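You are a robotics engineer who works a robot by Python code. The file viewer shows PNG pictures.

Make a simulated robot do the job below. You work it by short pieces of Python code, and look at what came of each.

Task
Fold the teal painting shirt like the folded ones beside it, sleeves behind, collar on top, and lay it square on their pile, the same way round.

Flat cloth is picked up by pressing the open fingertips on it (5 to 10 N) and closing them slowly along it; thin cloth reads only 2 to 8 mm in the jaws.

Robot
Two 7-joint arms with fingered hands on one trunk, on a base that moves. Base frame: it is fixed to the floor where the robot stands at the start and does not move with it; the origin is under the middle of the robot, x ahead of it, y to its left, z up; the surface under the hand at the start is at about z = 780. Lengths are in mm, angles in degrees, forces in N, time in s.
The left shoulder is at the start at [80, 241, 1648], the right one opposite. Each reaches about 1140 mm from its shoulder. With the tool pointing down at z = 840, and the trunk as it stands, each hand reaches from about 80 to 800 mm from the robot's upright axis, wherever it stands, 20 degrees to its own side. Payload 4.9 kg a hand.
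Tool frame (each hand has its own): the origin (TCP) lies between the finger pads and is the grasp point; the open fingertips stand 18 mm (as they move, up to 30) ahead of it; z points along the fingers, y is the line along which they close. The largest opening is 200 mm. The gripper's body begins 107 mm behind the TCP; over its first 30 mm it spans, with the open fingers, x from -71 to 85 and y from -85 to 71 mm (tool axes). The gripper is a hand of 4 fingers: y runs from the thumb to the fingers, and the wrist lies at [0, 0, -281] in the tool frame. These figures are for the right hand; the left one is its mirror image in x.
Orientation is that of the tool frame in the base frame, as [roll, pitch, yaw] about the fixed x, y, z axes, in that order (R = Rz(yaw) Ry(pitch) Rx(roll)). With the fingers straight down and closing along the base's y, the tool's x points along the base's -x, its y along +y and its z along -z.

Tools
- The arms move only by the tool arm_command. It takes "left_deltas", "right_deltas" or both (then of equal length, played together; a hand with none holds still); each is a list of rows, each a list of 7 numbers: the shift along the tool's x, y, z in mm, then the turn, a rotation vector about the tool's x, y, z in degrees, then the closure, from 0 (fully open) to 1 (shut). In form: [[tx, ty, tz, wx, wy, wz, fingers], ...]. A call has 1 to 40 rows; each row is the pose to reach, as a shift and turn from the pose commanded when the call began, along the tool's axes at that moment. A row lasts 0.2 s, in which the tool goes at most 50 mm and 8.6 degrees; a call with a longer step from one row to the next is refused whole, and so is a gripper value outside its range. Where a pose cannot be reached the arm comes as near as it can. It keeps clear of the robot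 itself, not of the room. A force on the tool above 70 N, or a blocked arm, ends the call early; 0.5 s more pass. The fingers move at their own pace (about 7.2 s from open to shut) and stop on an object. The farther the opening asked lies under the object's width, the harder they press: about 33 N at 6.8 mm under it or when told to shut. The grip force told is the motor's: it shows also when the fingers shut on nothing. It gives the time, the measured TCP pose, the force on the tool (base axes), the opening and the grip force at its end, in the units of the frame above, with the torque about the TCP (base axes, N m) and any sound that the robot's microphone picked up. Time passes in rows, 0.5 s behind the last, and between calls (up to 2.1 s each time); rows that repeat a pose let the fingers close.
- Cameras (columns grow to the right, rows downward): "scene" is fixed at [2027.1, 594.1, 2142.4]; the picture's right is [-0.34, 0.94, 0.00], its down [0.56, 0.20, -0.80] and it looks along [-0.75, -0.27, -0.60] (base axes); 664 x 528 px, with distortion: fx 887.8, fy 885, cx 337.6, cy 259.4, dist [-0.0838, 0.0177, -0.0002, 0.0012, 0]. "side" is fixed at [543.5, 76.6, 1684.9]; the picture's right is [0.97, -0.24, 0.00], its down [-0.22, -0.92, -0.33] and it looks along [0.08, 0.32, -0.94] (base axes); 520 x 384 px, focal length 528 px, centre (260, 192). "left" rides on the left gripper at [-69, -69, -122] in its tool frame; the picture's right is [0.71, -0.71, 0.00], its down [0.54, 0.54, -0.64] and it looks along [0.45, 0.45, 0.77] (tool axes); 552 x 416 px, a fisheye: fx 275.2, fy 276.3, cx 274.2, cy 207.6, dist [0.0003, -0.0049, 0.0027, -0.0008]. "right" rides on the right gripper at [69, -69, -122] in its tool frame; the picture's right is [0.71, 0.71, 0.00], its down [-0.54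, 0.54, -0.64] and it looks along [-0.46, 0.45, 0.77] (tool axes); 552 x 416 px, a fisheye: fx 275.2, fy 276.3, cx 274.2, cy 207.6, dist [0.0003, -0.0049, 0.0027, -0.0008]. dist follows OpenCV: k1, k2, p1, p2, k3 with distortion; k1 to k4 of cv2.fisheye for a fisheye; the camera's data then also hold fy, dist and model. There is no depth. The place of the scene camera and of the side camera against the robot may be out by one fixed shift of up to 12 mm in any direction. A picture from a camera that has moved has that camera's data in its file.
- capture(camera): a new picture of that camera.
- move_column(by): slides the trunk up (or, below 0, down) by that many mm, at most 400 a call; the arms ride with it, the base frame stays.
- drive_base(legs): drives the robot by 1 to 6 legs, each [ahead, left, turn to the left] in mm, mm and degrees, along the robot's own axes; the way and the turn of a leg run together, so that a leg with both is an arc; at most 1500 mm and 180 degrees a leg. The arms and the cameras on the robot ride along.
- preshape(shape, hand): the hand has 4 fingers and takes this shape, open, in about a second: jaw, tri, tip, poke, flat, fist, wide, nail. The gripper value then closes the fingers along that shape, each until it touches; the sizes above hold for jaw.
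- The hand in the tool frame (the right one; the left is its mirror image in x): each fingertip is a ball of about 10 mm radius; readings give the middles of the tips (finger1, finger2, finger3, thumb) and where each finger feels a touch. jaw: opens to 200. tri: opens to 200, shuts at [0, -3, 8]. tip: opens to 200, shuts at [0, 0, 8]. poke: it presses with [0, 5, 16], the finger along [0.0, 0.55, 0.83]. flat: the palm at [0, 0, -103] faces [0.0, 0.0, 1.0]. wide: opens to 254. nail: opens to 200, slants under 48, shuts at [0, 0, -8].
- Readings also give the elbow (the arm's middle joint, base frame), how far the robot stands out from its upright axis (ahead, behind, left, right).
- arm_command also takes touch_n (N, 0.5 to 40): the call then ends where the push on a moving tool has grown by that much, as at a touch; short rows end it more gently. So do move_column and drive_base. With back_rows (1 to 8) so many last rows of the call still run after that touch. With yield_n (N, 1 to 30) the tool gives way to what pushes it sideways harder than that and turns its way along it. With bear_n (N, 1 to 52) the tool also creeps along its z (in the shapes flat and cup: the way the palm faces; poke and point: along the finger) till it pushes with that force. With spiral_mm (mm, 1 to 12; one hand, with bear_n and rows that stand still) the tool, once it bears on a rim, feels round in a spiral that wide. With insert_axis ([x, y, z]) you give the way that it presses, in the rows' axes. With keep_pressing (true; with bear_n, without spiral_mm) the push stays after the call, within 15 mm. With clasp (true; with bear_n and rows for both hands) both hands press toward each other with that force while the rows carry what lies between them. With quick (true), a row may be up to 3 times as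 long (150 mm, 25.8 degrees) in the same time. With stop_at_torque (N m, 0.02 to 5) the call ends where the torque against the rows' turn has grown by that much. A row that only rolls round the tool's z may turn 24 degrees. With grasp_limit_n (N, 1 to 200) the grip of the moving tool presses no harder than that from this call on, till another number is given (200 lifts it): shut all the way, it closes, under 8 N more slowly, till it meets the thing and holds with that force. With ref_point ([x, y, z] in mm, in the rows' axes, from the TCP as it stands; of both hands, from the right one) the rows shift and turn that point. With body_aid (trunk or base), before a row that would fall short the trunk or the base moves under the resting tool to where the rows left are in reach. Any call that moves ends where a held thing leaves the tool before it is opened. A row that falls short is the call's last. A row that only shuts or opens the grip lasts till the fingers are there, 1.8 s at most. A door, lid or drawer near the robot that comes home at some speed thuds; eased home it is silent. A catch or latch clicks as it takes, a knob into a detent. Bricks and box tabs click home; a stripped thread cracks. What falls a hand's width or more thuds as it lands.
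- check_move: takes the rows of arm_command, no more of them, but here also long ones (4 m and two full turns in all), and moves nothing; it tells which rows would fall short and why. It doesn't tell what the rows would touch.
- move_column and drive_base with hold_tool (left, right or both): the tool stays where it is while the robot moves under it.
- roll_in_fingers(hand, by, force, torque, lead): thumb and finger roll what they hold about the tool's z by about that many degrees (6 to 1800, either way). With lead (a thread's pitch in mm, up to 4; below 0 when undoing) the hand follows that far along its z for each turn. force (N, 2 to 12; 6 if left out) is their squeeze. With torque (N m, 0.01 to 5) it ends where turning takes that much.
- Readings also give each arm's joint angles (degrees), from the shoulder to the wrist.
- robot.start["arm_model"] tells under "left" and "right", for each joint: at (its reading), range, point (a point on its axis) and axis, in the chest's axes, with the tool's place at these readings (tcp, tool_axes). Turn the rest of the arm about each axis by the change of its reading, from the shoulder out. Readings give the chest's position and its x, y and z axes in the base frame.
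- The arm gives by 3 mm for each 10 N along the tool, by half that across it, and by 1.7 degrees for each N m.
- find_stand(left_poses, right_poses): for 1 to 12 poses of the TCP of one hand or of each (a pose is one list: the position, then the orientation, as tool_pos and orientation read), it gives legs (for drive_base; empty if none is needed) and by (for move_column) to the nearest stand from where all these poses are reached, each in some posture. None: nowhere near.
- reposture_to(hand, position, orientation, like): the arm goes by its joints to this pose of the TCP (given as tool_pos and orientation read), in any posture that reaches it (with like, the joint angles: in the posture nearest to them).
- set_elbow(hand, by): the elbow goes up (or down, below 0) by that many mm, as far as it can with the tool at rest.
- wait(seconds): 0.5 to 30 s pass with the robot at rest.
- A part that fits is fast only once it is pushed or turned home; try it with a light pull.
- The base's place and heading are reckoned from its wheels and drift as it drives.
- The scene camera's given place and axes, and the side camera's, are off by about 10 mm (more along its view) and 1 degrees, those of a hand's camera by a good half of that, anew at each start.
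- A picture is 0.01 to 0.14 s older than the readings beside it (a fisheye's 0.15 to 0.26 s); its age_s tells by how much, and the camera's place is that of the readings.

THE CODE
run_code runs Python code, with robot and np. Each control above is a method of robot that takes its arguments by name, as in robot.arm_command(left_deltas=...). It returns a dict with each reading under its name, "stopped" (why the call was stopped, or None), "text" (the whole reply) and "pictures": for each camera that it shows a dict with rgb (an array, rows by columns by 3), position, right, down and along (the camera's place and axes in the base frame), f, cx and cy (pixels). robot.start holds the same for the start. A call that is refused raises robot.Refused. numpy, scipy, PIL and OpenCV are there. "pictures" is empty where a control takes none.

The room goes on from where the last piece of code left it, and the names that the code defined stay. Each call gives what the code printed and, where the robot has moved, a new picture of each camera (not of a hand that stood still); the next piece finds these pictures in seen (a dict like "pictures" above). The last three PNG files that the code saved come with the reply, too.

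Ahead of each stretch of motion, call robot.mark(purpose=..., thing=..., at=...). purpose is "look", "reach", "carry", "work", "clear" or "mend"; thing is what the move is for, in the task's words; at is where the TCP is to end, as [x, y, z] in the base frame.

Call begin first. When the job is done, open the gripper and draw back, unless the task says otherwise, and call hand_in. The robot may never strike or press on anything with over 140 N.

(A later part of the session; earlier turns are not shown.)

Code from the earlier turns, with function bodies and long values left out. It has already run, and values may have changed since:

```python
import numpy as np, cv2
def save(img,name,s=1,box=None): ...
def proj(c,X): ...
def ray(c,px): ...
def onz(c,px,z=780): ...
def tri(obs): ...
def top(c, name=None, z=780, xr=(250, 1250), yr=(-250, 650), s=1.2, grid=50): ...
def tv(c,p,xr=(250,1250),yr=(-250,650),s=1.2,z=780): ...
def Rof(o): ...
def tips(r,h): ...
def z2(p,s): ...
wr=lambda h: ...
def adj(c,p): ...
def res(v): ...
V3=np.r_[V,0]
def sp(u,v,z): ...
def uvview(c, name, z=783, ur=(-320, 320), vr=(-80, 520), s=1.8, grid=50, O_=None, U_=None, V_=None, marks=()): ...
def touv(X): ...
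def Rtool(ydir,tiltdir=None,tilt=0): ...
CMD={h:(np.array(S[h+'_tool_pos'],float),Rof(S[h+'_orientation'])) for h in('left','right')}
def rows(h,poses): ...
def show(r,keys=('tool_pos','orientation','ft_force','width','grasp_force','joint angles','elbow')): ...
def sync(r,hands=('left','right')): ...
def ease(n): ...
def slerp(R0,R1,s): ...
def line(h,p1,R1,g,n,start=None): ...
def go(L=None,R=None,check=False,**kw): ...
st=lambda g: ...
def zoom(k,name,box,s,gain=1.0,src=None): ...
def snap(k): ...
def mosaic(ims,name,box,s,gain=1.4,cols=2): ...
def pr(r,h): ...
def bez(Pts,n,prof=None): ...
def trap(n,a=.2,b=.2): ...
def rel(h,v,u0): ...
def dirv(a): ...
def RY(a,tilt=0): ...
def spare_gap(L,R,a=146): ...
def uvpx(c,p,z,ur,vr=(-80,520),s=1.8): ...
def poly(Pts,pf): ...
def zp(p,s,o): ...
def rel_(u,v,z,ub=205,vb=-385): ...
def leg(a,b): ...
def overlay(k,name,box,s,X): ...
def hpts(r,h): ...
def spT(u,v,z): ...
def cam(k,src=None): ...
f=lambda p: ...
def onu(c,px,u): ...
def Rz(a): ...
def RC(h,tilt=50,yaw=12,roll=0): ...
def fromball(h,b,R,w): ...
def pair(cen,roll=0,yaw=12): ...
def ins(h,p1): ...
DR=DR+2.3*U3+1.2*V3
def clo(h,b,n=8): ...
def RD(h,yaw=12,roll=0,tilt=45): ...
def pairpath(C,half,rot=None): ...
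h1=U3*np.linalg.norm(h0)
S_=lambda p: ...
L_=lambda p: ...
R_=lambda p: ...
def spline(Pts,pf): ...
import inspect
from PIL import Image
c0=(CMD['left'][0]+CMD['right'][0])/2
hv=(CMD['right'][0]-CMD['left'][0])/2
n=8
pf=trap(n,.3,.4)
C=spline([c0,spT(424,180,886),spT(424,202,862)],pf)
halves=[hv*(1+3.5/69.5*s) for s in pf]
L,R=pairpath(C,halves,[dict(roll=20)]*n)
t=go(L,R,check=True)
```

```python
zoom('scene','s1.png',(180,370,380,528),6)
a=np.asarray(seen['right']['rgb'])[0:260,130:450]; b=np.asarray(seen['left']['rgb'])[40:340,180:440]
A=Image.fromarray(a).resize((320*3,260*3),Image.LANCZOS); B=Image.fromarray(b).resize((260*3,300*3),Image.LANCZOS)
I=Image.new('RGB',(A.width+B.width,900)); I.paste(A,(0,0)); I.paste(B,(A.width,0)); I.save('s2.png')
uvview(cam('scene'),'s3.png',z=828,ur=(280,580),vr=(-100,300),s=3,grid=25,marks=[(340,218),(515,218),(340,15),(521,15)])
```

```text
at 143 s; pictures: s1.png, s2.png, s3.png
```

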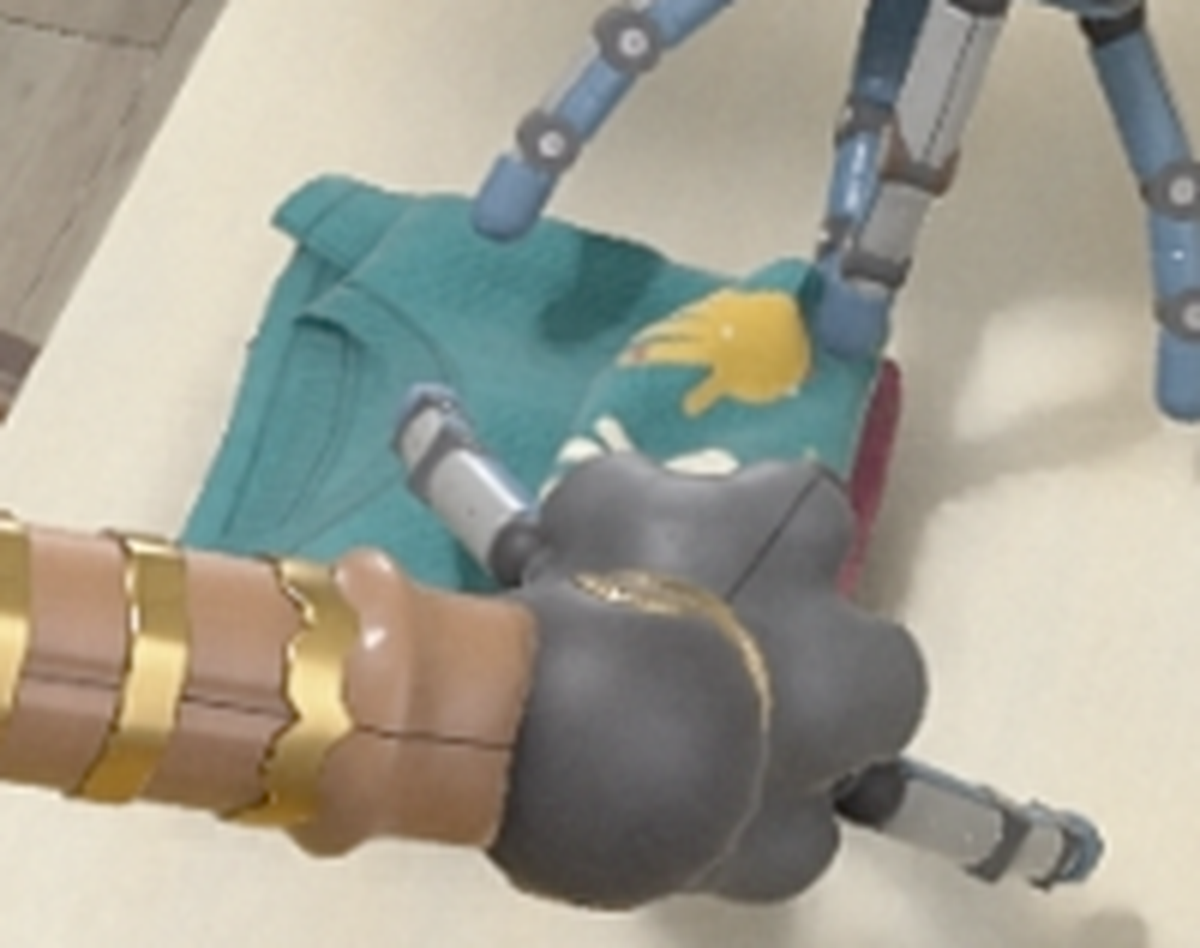

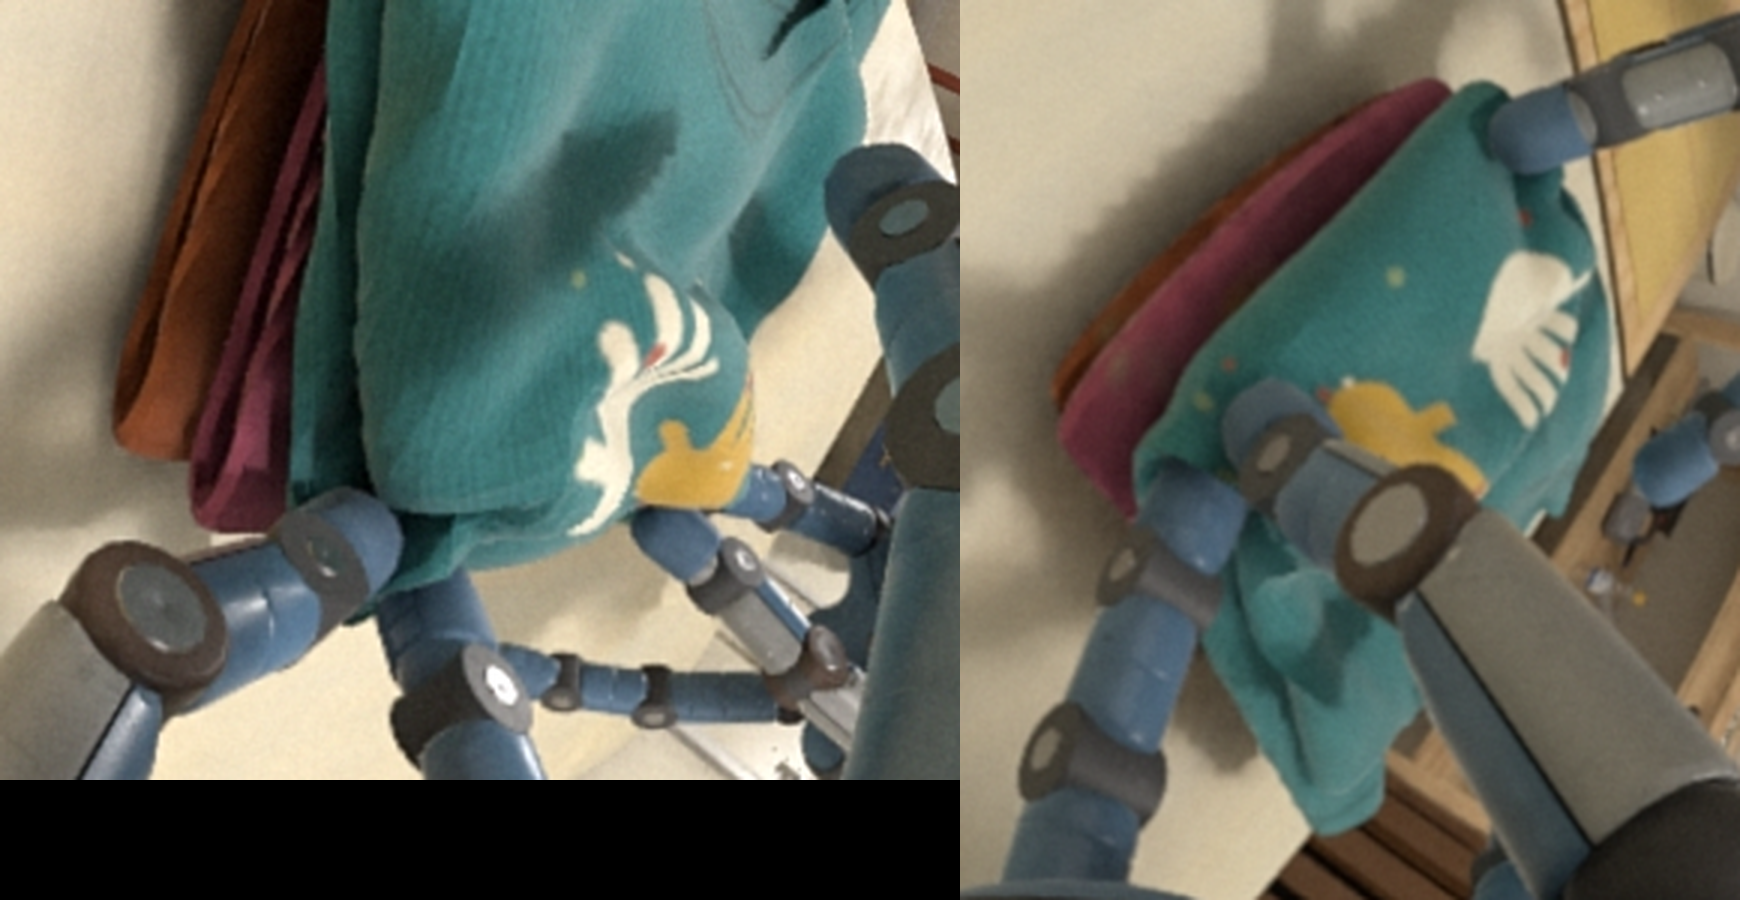

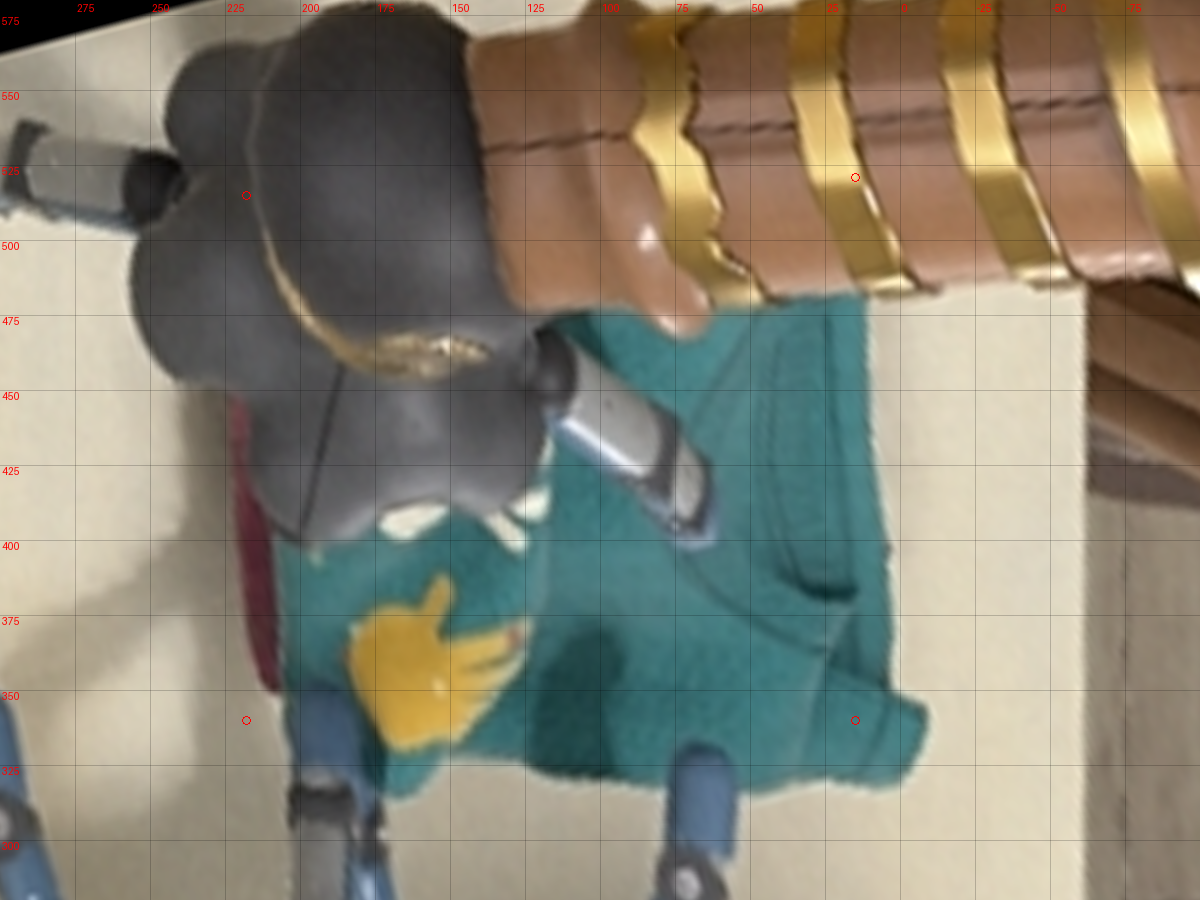

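```python
M=[(340,218),(515,218),(340,15),(521,15)]
uvview(cam('right'),'s1.png',z=822,ur=(280,580),vr=(-60,280),s=3,grid=25,marks=M)
uvview(cam('left'),'s2.png',z=822,ur=(280,580),vr=(-60,280),s=3,grid=25,marks=M)
uvview(cam('side'),'s3.png',z=828,ur=(280,420),vr=(-60,280),s=3,grid=25,marks=M)
for k in('left','right'): print(k,touv(cam(k)['position']))
```

```text
left [296.7 307.8 971.9]
right [612.1 126.1 934.6]
at 143 s; pictures: s1.png, s2.png, s3.png
```

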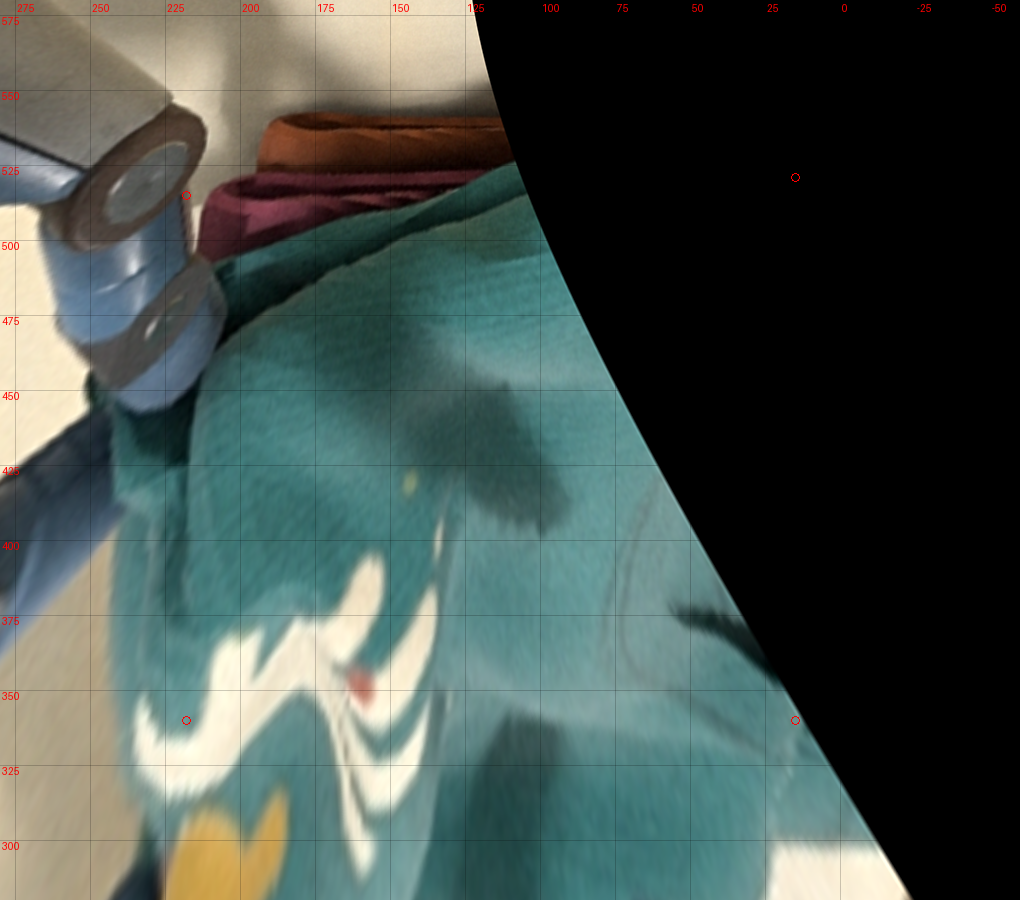

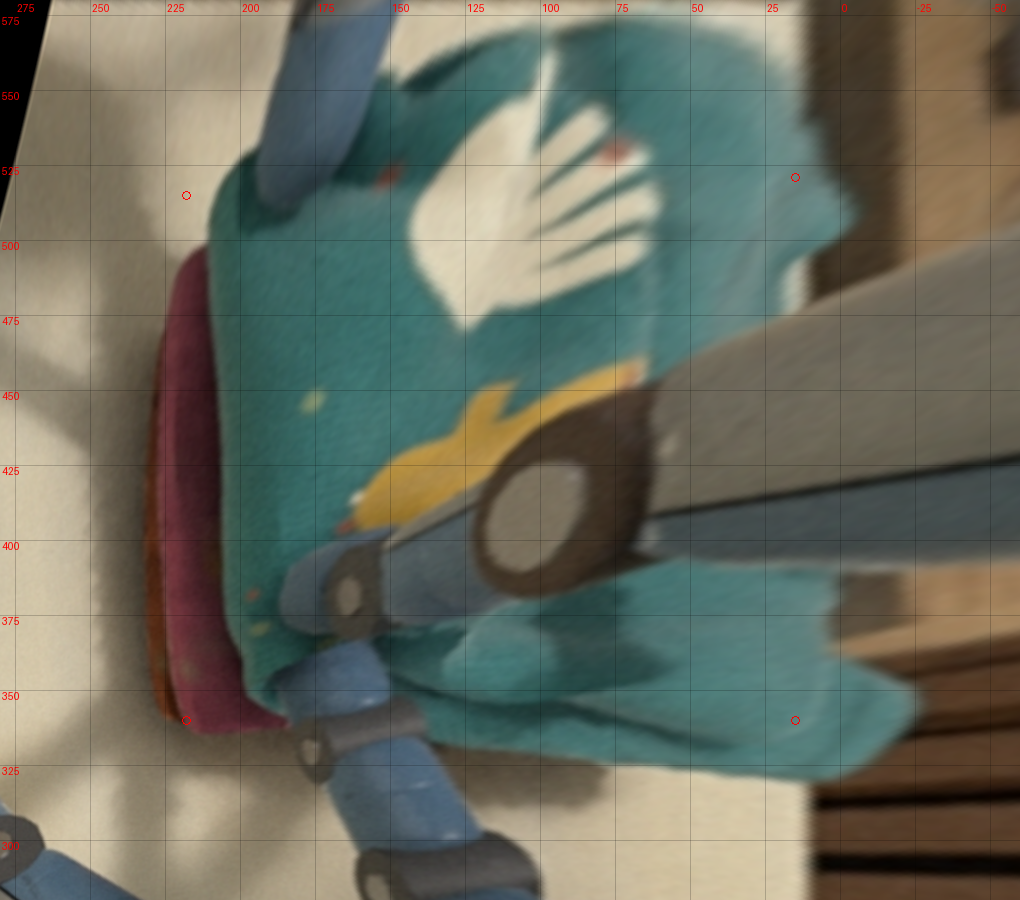

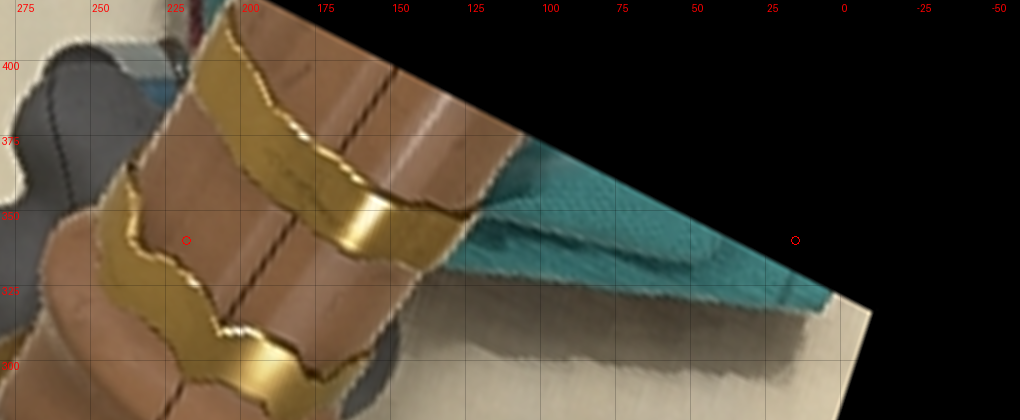

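```python
g=1-28/200
pL,RL=CMD['left']; pR,RR=CMD['right']
out=hv/np.linalg.norm(hv); up=np.array([0,0,1.])
L=[(pL+3*up,RL,g)]; R=[(pR+3*up,RR,g)]
for d,z in((6,3),(17,3),(30,4),(43,8)):
    L.append((pL-out*d+z*up,RL,g)); R.append((pR+out*d+z*up,RR,g))
n=13; pf=trap(n,.15,.35)
eL=spT(235,70,1000); eR=spT(620,-70,1000)
PL=bez([L[-1][0],L[-1][0]-out*25+25*up,L[-1][0]-out*35+110*up,eL],n,pf) if 0 else None
def cb(P,s):
    P=np.array(P,float); return (1-s)**3*P[0]+3*(1-s)**2*s*P[1]+3*(1-s)*s*s*P[2]+s**3*P[3]
def arc(P,pf):
    S=np.linspace(0,1,200); Q=np.array([cb(P,s) for s in S]); d=np.r_[0,np.cumsum(np.linalg.norm(np.diff(Q,axis=0),axis=1))]; d/=d[-1]
    return [cb(P,np.interp(f,d,S)) for f in pf]
a=L[-1][0]; b=R[-1][0]
PL=arc([a,a-out*25+25*up,a-out*35+120*up,eL],pf); PR=arc([b,b+out*20+25*up,b+out*25+140*up-40*V3,eR],pf)
for i,s in enumerate(pf):
    L.append((PL[i],RD('left',roll=20*(1-s),yaw=12*(1-s)),g)); R.append((PR[i],RD('right',roll=20*(1-s),yaw=12*(1-s)),g))
print(np.round([touv(x[0]+DR) for x in R])); 
print('wrist R',np.round([x[0]+x[1]@np.array([0,0,-281]) for x in R]))
t=go(L,R,check=True)
```

```text
[[ 497.  204.  865.]
 [ 503.  204.  865.]
 [ 514.  204.  865.]
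 [ 527.  205.  866.]
 [ 540.  205.  870.]
 [ 544.  204.  878.]
 [ 553.  196.  902.]
 [ 561.  176.  929.]
 [ 568.  151.  952.]
 [ 576.  122.  969.]
 [ 583.   90.  982.]
 [ 591.   57.  991.]
 [ 598.   23.  997.]
 [ 606.  -10. 1000.]
 [ 612.  -36. 1001.]
 [ 617.  -55. 1000.]
 [ 619.  -66. 1000.]
 [ 620.  -70. 1000.]]
wrist R [[1269.  236. 1066.]
 [1275.  236. 1066.]
 [1286.  237. 1066.]
 [1299.  239. 1067.]
 [1312.  240. 1071.]
 [1317.  239. 1078.]
 [1327.  229. 1102.]
 [1337.  207. 1130.]
 [1347.  179. 1152.]
 [1357.  147. 1169.]
 [1368.  113. 1182.]
 [1379.   78. 1190.]
 [1390.   42. 1196.]
 [1400.    7. 1199.]
 [1409.  -21. 1199.]
 [1414.  -41. 1199.]
 [1418.  -53. 1199.]
 [1419.  -57. 1199.]]
every row is in reach
left fingertips at the last pose, as now bent (base frame): [[823.0, 152.0, 995.0], [828.0, 37.0, 983.0], [840.0, -78.0, 994.0], [841.0, 38.0, 996.0]]
right fingertips at the last pose, as now bent (base frame): [[1227.0, -186.0, 996.0], [1209.0, -71.0, 997.0], [1209.0, 44.0, 996.0], [1224.0, -70.0, 983.0]]
at 144 s; pictures: scene, side
```

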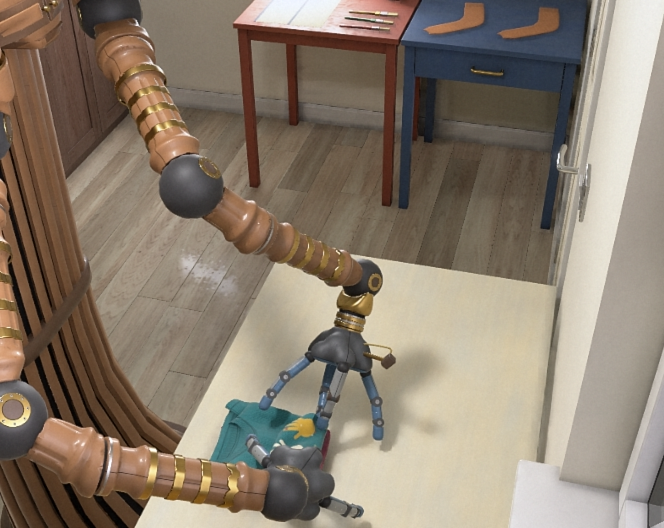

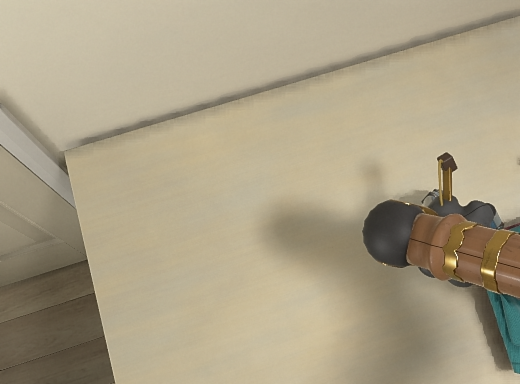

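```python
robot.mark(purpose='clear',thing='teal painting shirt',at=[float(x) for x in R[5][0]])
r=go(L[:6],R[:6]); show(r)
zoom('scene','s1.png',(180,370,380,528),6,src=r['pictures'] if 'scene' in r['pictures'] else None)
```

```text
t 145.3 stopped None
left tool_pos: [885.5, 170.7, 873.2] | orientation: [-139.5, -18.9, -73.2] | ft_force: [0.7, 0.5, -1.2] | width: 27.9 | grasp_force: 0.0 | joint angles: [-51.2, 71.0, 127.7, 83.2, -47.1, -90.4, 55.0] | elbow: [909.0, -54.0, 1341.0]
right tool_pos: [1125.0, 197.1, 877.1] | orientation: [139.0, -19.1, -97.9] | ft_force: [0.1, -1.3, 0.3] | width: 28.7 | grasp_force: 0.1 | joint angles: [67.7, 60.7, -111.8, 75.5, 113.8, -63.4, -73.1] | elbow: [1435.0, -109.0, 1278.0]
at 145 s; pictures: scene, right, left, side, s1.png
```

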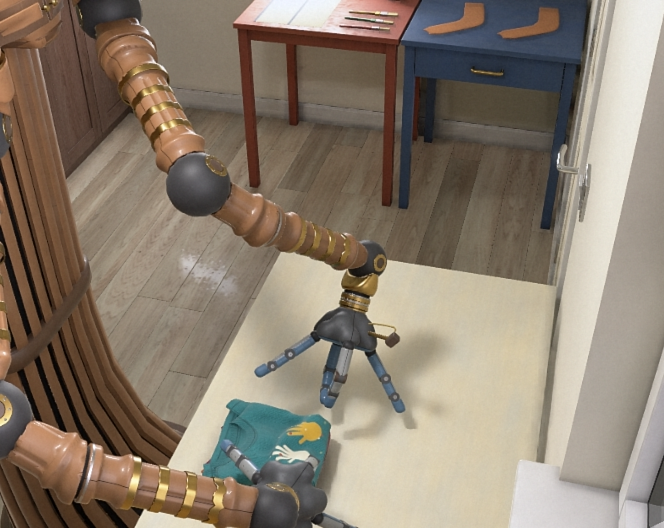

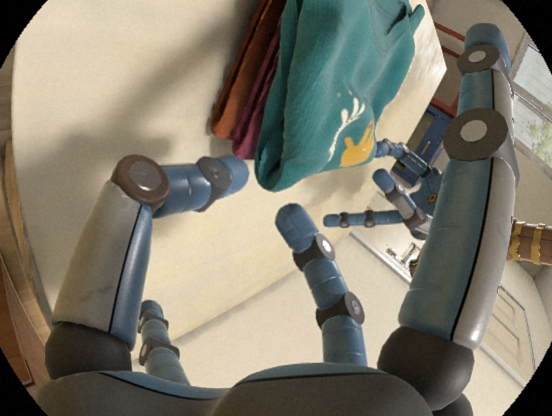

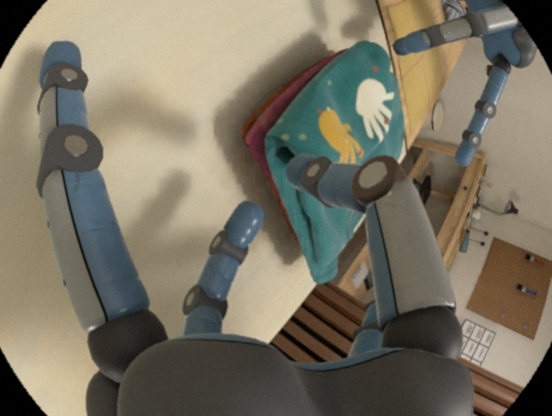

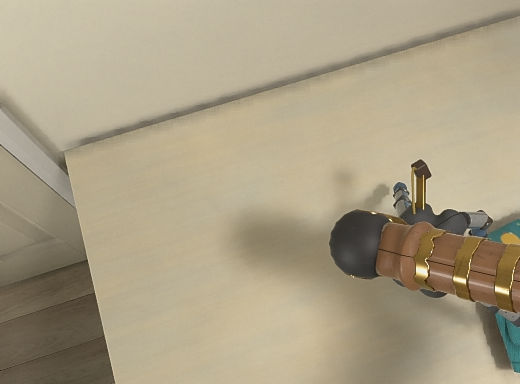

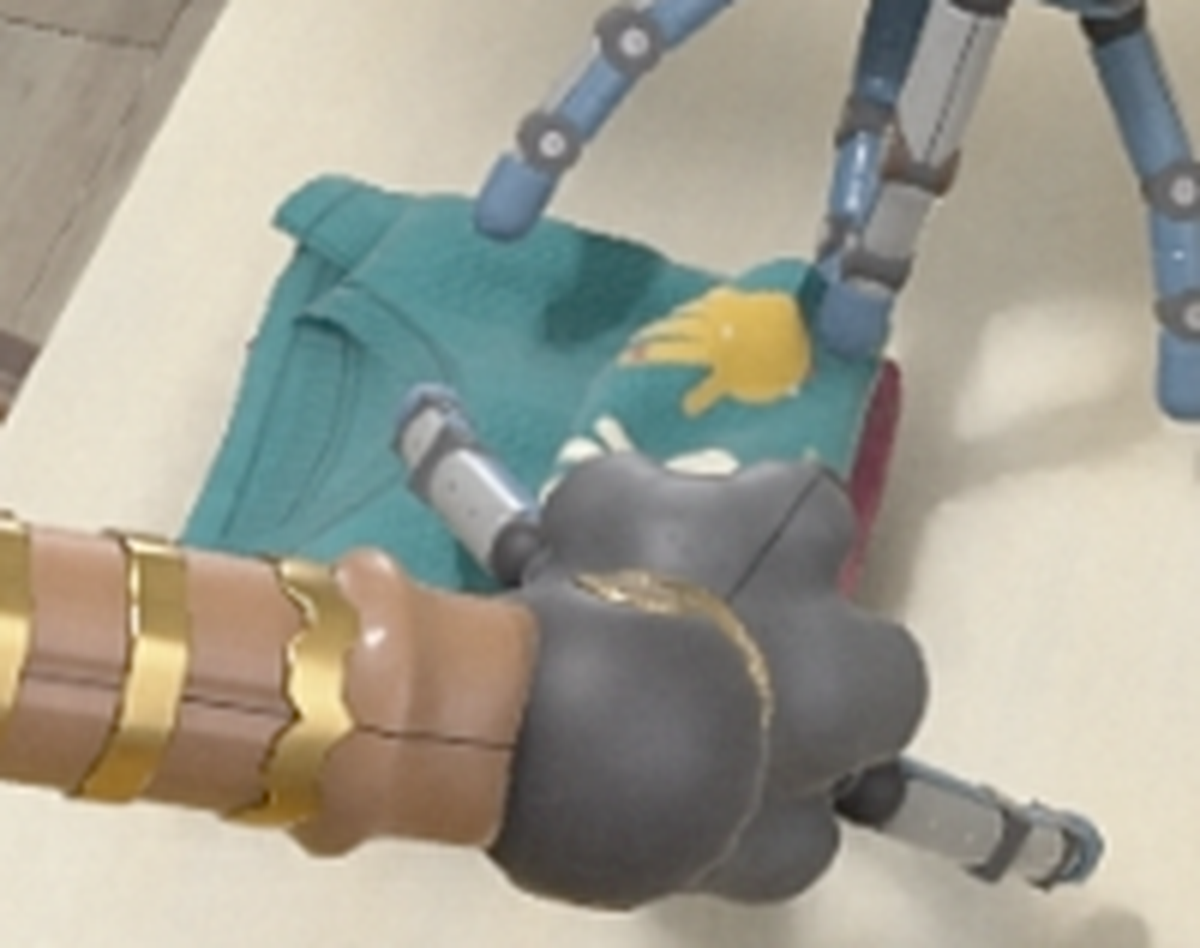

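```python
rel={k:cam(k) for k in('left','right','scene','side')}
zoom('scene','s1.png',(180,370,380,528),6)
a=np.asarray(seen['right']['rgb'])[0:230,180:460]; b=np.asarray(seen['left']['rgb'])[20:310,200:440]
A=Image.fromarray(a).resize((int(280*3.5),int(230*3.5)),Image.LANCZOS); B=Image.fromarray(b).resize((240*3,290*3),Image.LANCZOS)
I=Image.new('RGB',(A.width+B.width,870)); I.paste(A,(0,0)); I.paste(B,(A.width,0)); I.save('s2.png')
uvview(cam('scene'),'s3.png',z=828,ur=(280,580),vr=(-100,300),s=3,grid=25,marks=M)
```

```text
at 145 s; pictures: s1.png, s2.png, s3.png
```

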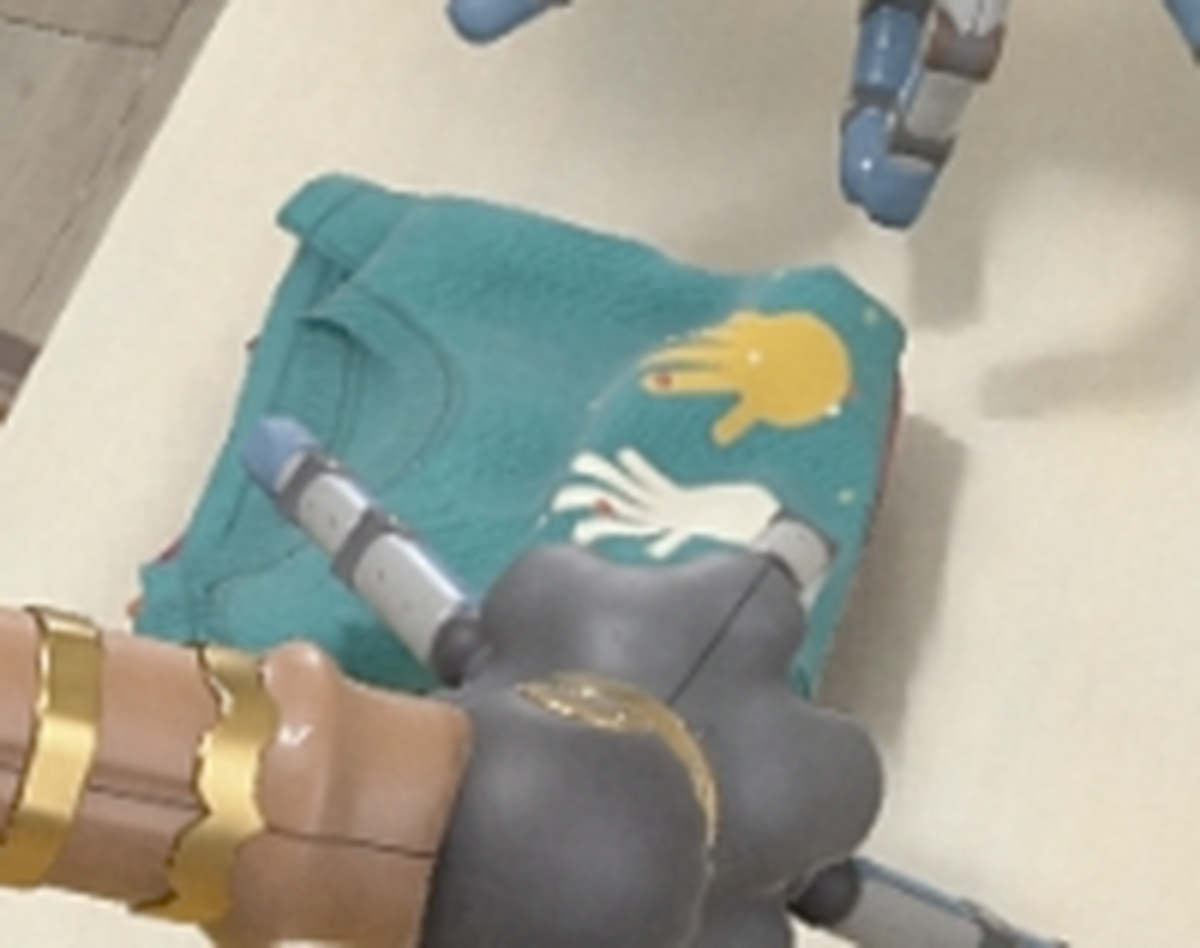

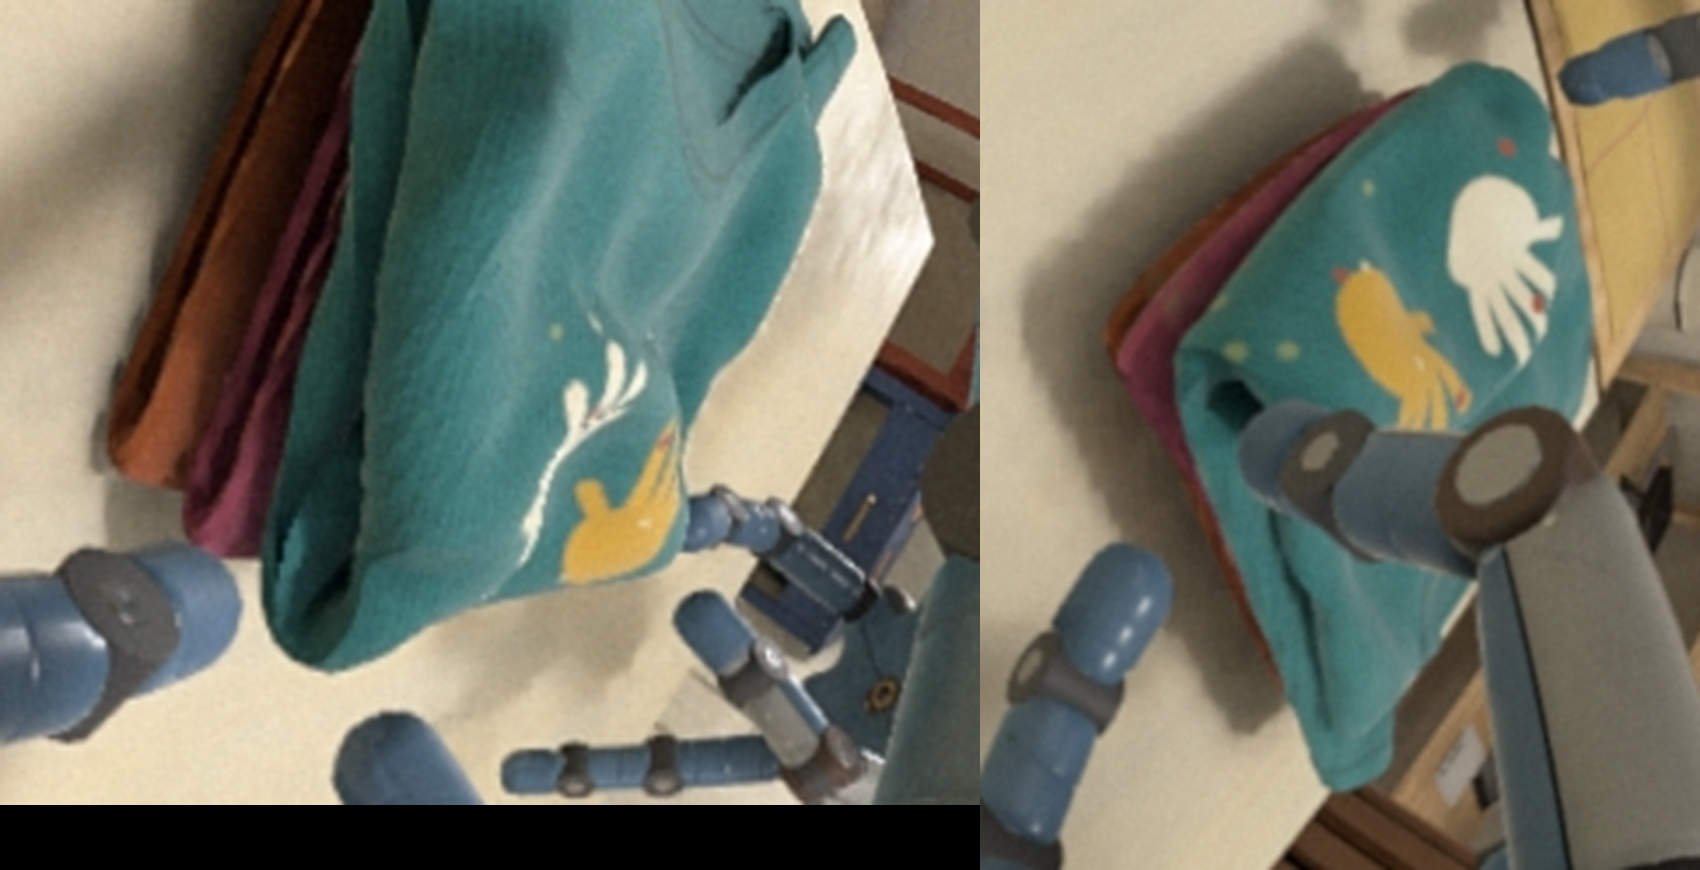

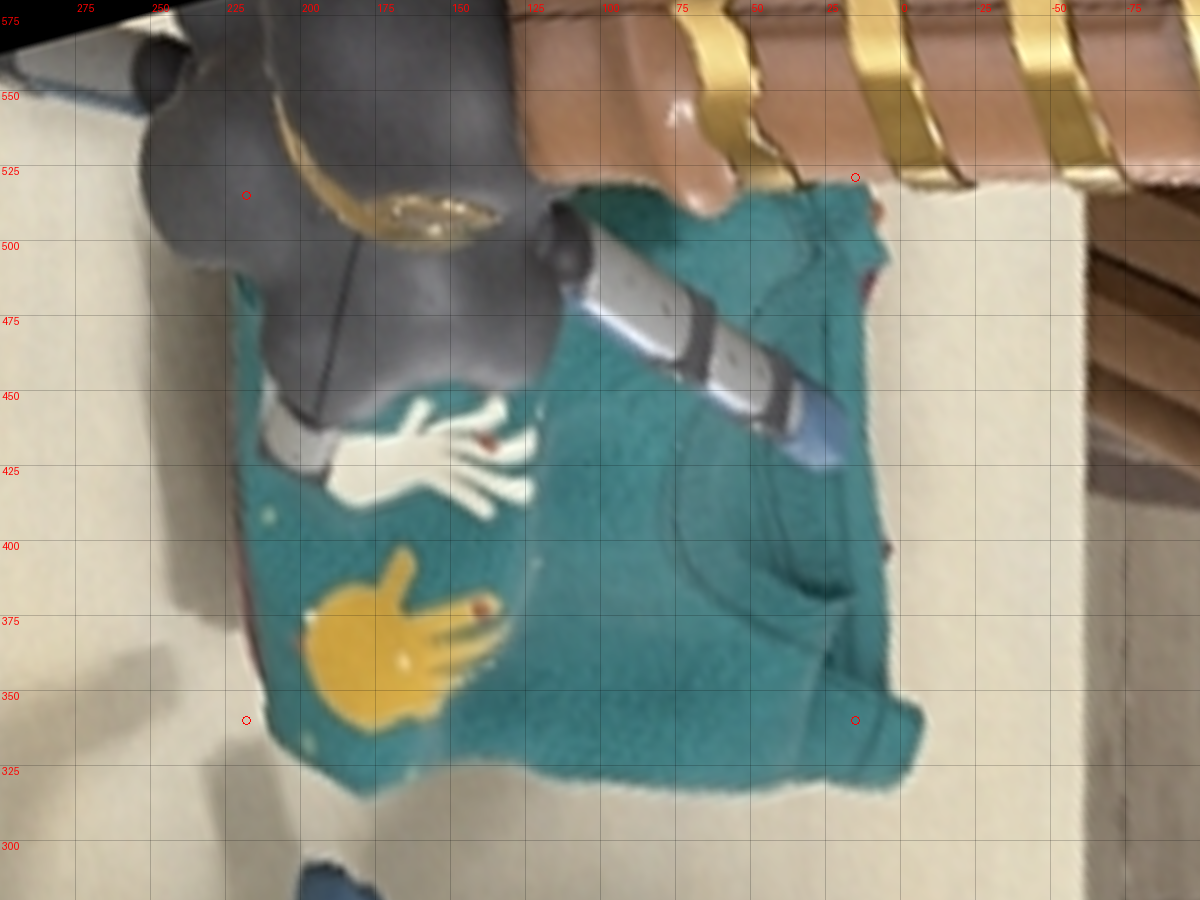

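```python
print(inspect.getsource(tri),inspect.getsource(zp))
S=lambda p:zp(p,6,(180,370)); Lf=lambda p:zp((p[0]-980,p[1]),3,(200,20)); Rt=lambda p:zp(p,3.5,(180,0))
F={'red on white':[('scene',S((605,508))),('left',Lf((1537,303))),('right',Rt((595,417)))],
'red on yellow':[('scene',S((662,381))),('left',Lf((1460,397))),('right',Rt((665,437)))],
'green nose':[('scene',S((846,496))),('left',Lf((1369,188)))],
'green corner':[('scene',S((869,316))),('left',Lf((1287,352)))],
'white dot on yellow':[('scene',S((754,357))),('left',Lf((1388,362))),('right',Rt((644,524)))],
'collar tip':[('scene',S((305,320))),('right',Rt((778,10)))],
'hem corner':[('scene',S((282,212))),('right',Rt((840,20)))],
}
for k,v in F.items():
    X=tri([(rel[c],p) for c,p in v]); print(k,X if isinstance(X,tuple) else None, np.round(touv(X[0] if isinstance(X,tuple) else X)))
```

```text
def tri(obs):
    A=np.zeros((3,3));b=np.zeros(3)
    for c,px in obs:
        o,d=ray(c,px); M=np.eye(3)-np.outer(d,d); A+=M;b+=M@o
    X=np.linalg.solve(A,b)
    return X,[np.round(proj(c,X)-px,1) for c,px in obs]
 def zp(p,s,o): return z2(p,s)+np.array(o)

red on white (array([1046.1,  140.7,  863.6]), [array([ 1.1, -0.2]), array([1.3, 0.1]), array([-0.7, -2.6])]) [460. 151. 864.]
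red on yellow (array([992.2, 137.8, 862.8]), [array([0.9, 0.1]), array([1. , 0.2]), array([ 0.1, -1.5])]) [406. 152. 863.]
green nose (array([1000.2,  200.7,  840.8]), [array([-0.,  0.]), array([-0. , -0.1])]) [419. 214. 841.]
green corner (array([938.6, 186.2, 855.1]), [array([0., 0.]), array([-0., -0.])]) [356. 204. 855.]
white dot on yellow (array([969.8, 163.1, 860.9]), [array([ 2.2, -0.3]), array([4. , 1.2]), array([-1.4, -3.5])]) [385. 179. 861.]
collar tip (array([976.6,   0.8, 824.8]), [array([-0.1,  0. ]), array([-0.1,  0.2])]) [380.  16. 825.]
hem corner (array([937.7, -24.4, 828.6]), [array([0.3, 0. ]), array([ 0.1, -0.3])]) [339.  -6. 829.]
at 145 s; pictures: none, as the robot has not moved
```

```python
def totool(h,c,px,x0):
    p,R_=CMD[h]; p=np.array(r[h+'_tool_pos'])+DR; R_=Rof(r[h+'_orientation'])
    o,d=ray(c,px); o=R_.T@(o-p); d=R_.T@d; t=(x0-o[0])/d[0]; return o+t*d
for nm,px,x0 in(('tip',(232,173),0),('dj',(216,178),10),('mj',(147,181),12),('tip2',(293,221),0),('dj2',(326,246),10),('mj2',(353,308),12)):
    print(nm,np.round(totool('right',rel['right'],px,x0)))
print(r['right_fingertips'],r['left_fingertips'])
zoom('right','s1.png',(30,120,400,400),3.5)
```

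```text
tip [  0. -23.   5.]
dj [ 10. -36. -24.]
mj [ 12. -61. -54.]
tip2 [ 0. 27.  3.]
dj2 [ 10.  44. -14.]
mj2 [ 12.  57. -53.]
[[146.4, 0.4, -12.7], [-0.7, 24.1, 8.8], [-146.4, 0.7, -12.9], [-0.1, -24.0, 8.1]] [[-146.3, 0.1, -13.0], [0.2, 23.9, 8.2], [143.0, 0.1, -11.1], [0.3, -24.0, 7.9]]
at 145 s; pictures: s1.png
```

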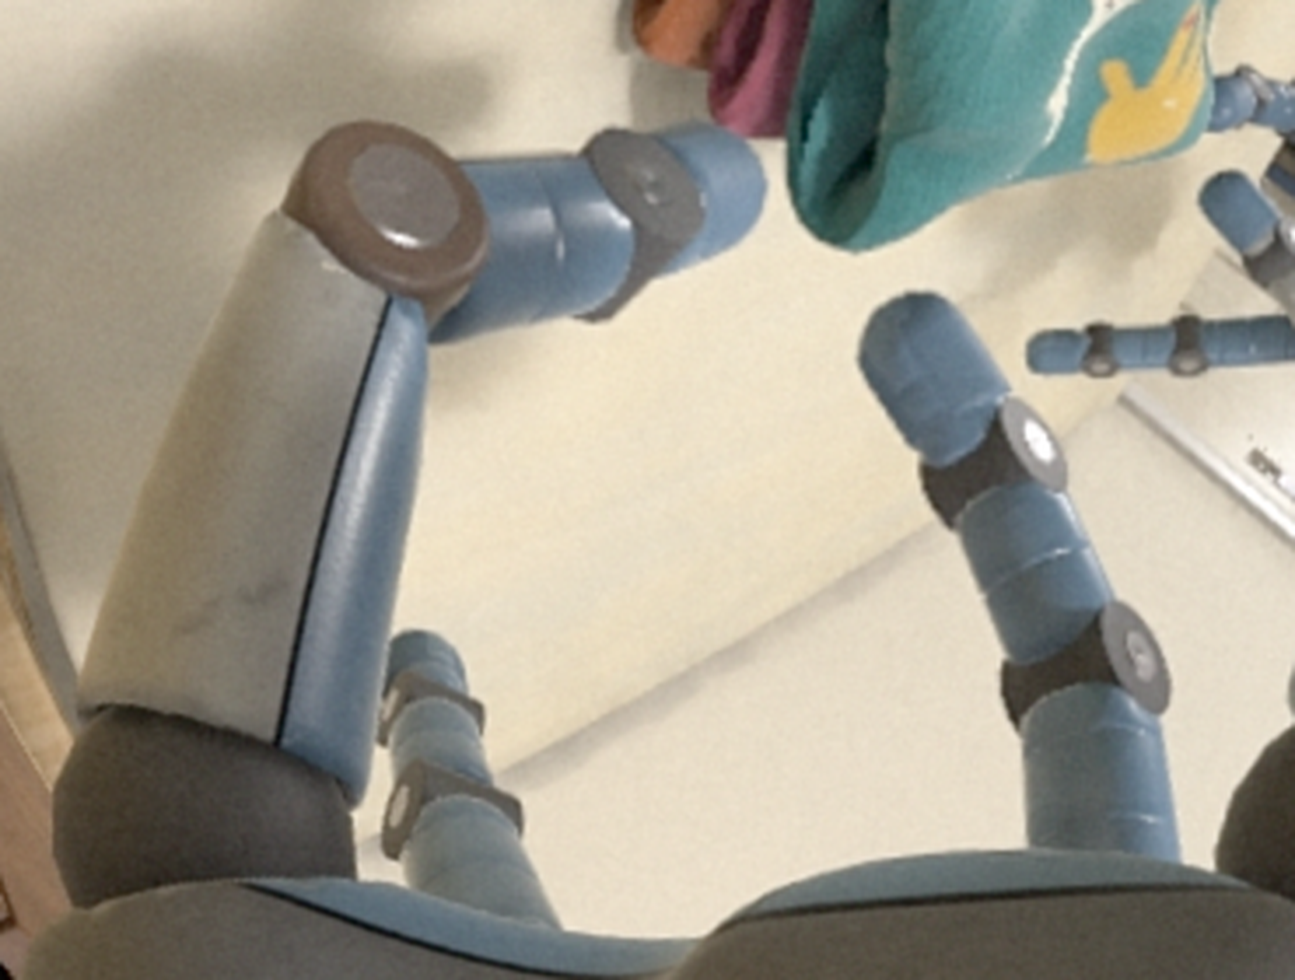

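```python
w=12; g2=1-w/200
def Rp(h,s): return RD(h,yaw=12-9*s,roll=20*(1-s),tilt=45+9*s)
n=9; pf=trap(n,.25,.3)
pat={}
for h,sg in(('left',-1),('right',1)):
    p0,R0=CMD[h]; R1=Rp(h,1)
    e=fromball(h,(425+sg*36,166+sg*1.5,880),R1,w)
    P=arc([p0,p0+up*38,e+up*28+sg*out*45,e],pf)
    pat[h]=[(P[i],slerp(R0,R1,s),g2) for i,s in enumerate(pf)]
    print(h,np.round([touv(p+DR+R_@np.array([0,-sg*(10+w/2),8])) for p,R_,_ in pat[h]]))
print(spare_gap(pat['left'],pat['right']))
dn={h:[(pat[h][-1][0]+V3*9*min(1,s*1.3)-up*50*s,pat[h][-1][1],g2) for s in np.linspace(.1,1,10)] for h in pat}
t=go(pat['left']+dn['left'],pat['right']+dn['right'],check=True)
```

```text
left [[299. 192. 863.]
 [302. 191. 874.]
 [312. 185. 887.]
 [327. 177. 894.]
 [343. 171. 895.]
 [361. 166. 892.]
 [377. 164. 887.]
 [386. 164. 882.]
 [389. 165. 880.]]
right [[550. 198. 866.]
 [547. 196. 877.]
 [537. 190. 890.]
 [522. 182. 896.]
 [506. 175. 896.]
 [489. 170. 893.]
 [473. 168. 887.]
 [464. 167. 882.]
 [461. 168. 880.]]
[199. 199. 187. 166. 141. 114.  89.  75.  70.]
every row is in reach
left fingertips at the last pose, as now bent (base frame): [[946.0, 296.0, 854.0], [968.0, 152.0, 822.0], [985.0, 10.0, 853.0], [996.0, 155.0, 861.0]]
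right fingertips at the last pose, as now bent (base frame): [[1056.0, 17.0, 855.0], [1021.0, 162.0, 862.0], [1048.0, 309.0, 855.0], [1049.0, 163.0, 823.0]]
at 145 s; pictures: scene, side
```

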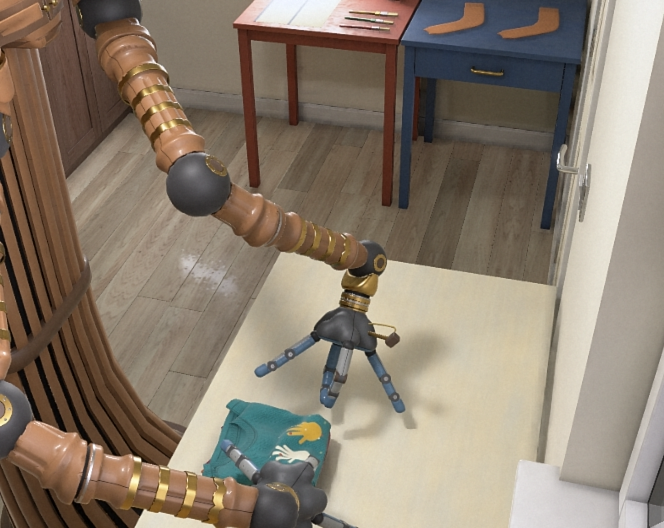

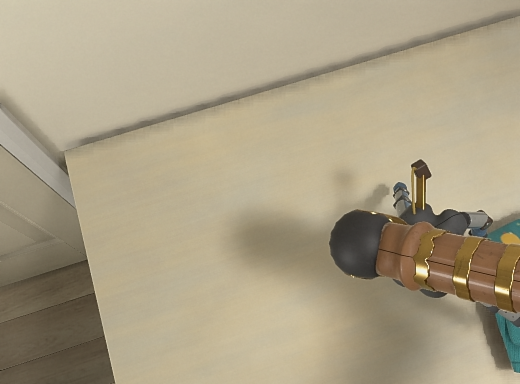

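```python
robot.mark(purpose='work',thing='teal painting shirt',at=[float(x) for x in dn['right'][-1][0]])
r=go(pat['left'],pat['right'])
if not r['stopped']:
    r=go(dn['left'],dn['right'],touch_n=6)
show(r)
for h in('left','right'): print(h,np.round([touv(x+DR) for x in tips(r,h)]),r.get(h+'_touch'))
```

```text
STOPPED stopped in row 10 (left hand): the force on the tool changed by as much as was asked; the commanded pose now lies on the row's line, as far along as the tool got
t 150.1 stopped stopped in row 10 (left hand): the force on the tool changed by as much as was asked; the commanded pose now lies on the row's line, as far along as the tool got
left tool_pos: [974.1, 152.1, 858.5] | orientation: [-126.6, -0.2, -82.8] | ft_force: [-0.5, -1.0, 4.9] | width: 11.6 | grasp_force: 0.0 | joint angles: [-60.9, 66.4, 131.1, 84.0, -25.8, -90.8, 36.2] | elbow: [945.0, -115.0, 1306.0]
right tool_pos: [1040.6, 162.6, 858.8] | orientation: [126.2, 0.0, -88.7] | ft_force: [0.7, -2.5, 5.0] | width: 12.7 | grasp_force: 0.0 | joint angles: [76.3, 49.9, -113.2, 82.6, 109.9, -55.3, -94.0] | elbow: [1415.0, -176.0, 1210.0]
left [[373. 318. 866.]
 [389. 172. 844.]
 [388.  26. 867.]
 [406. 173. 867.]] None
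right [[460.  31. 867.]
 [443. 179. 867.]
 [476. 323. 867.]
 [461. 178. 842.]] None
at 150 s; pictures: scene, right, left, side
```

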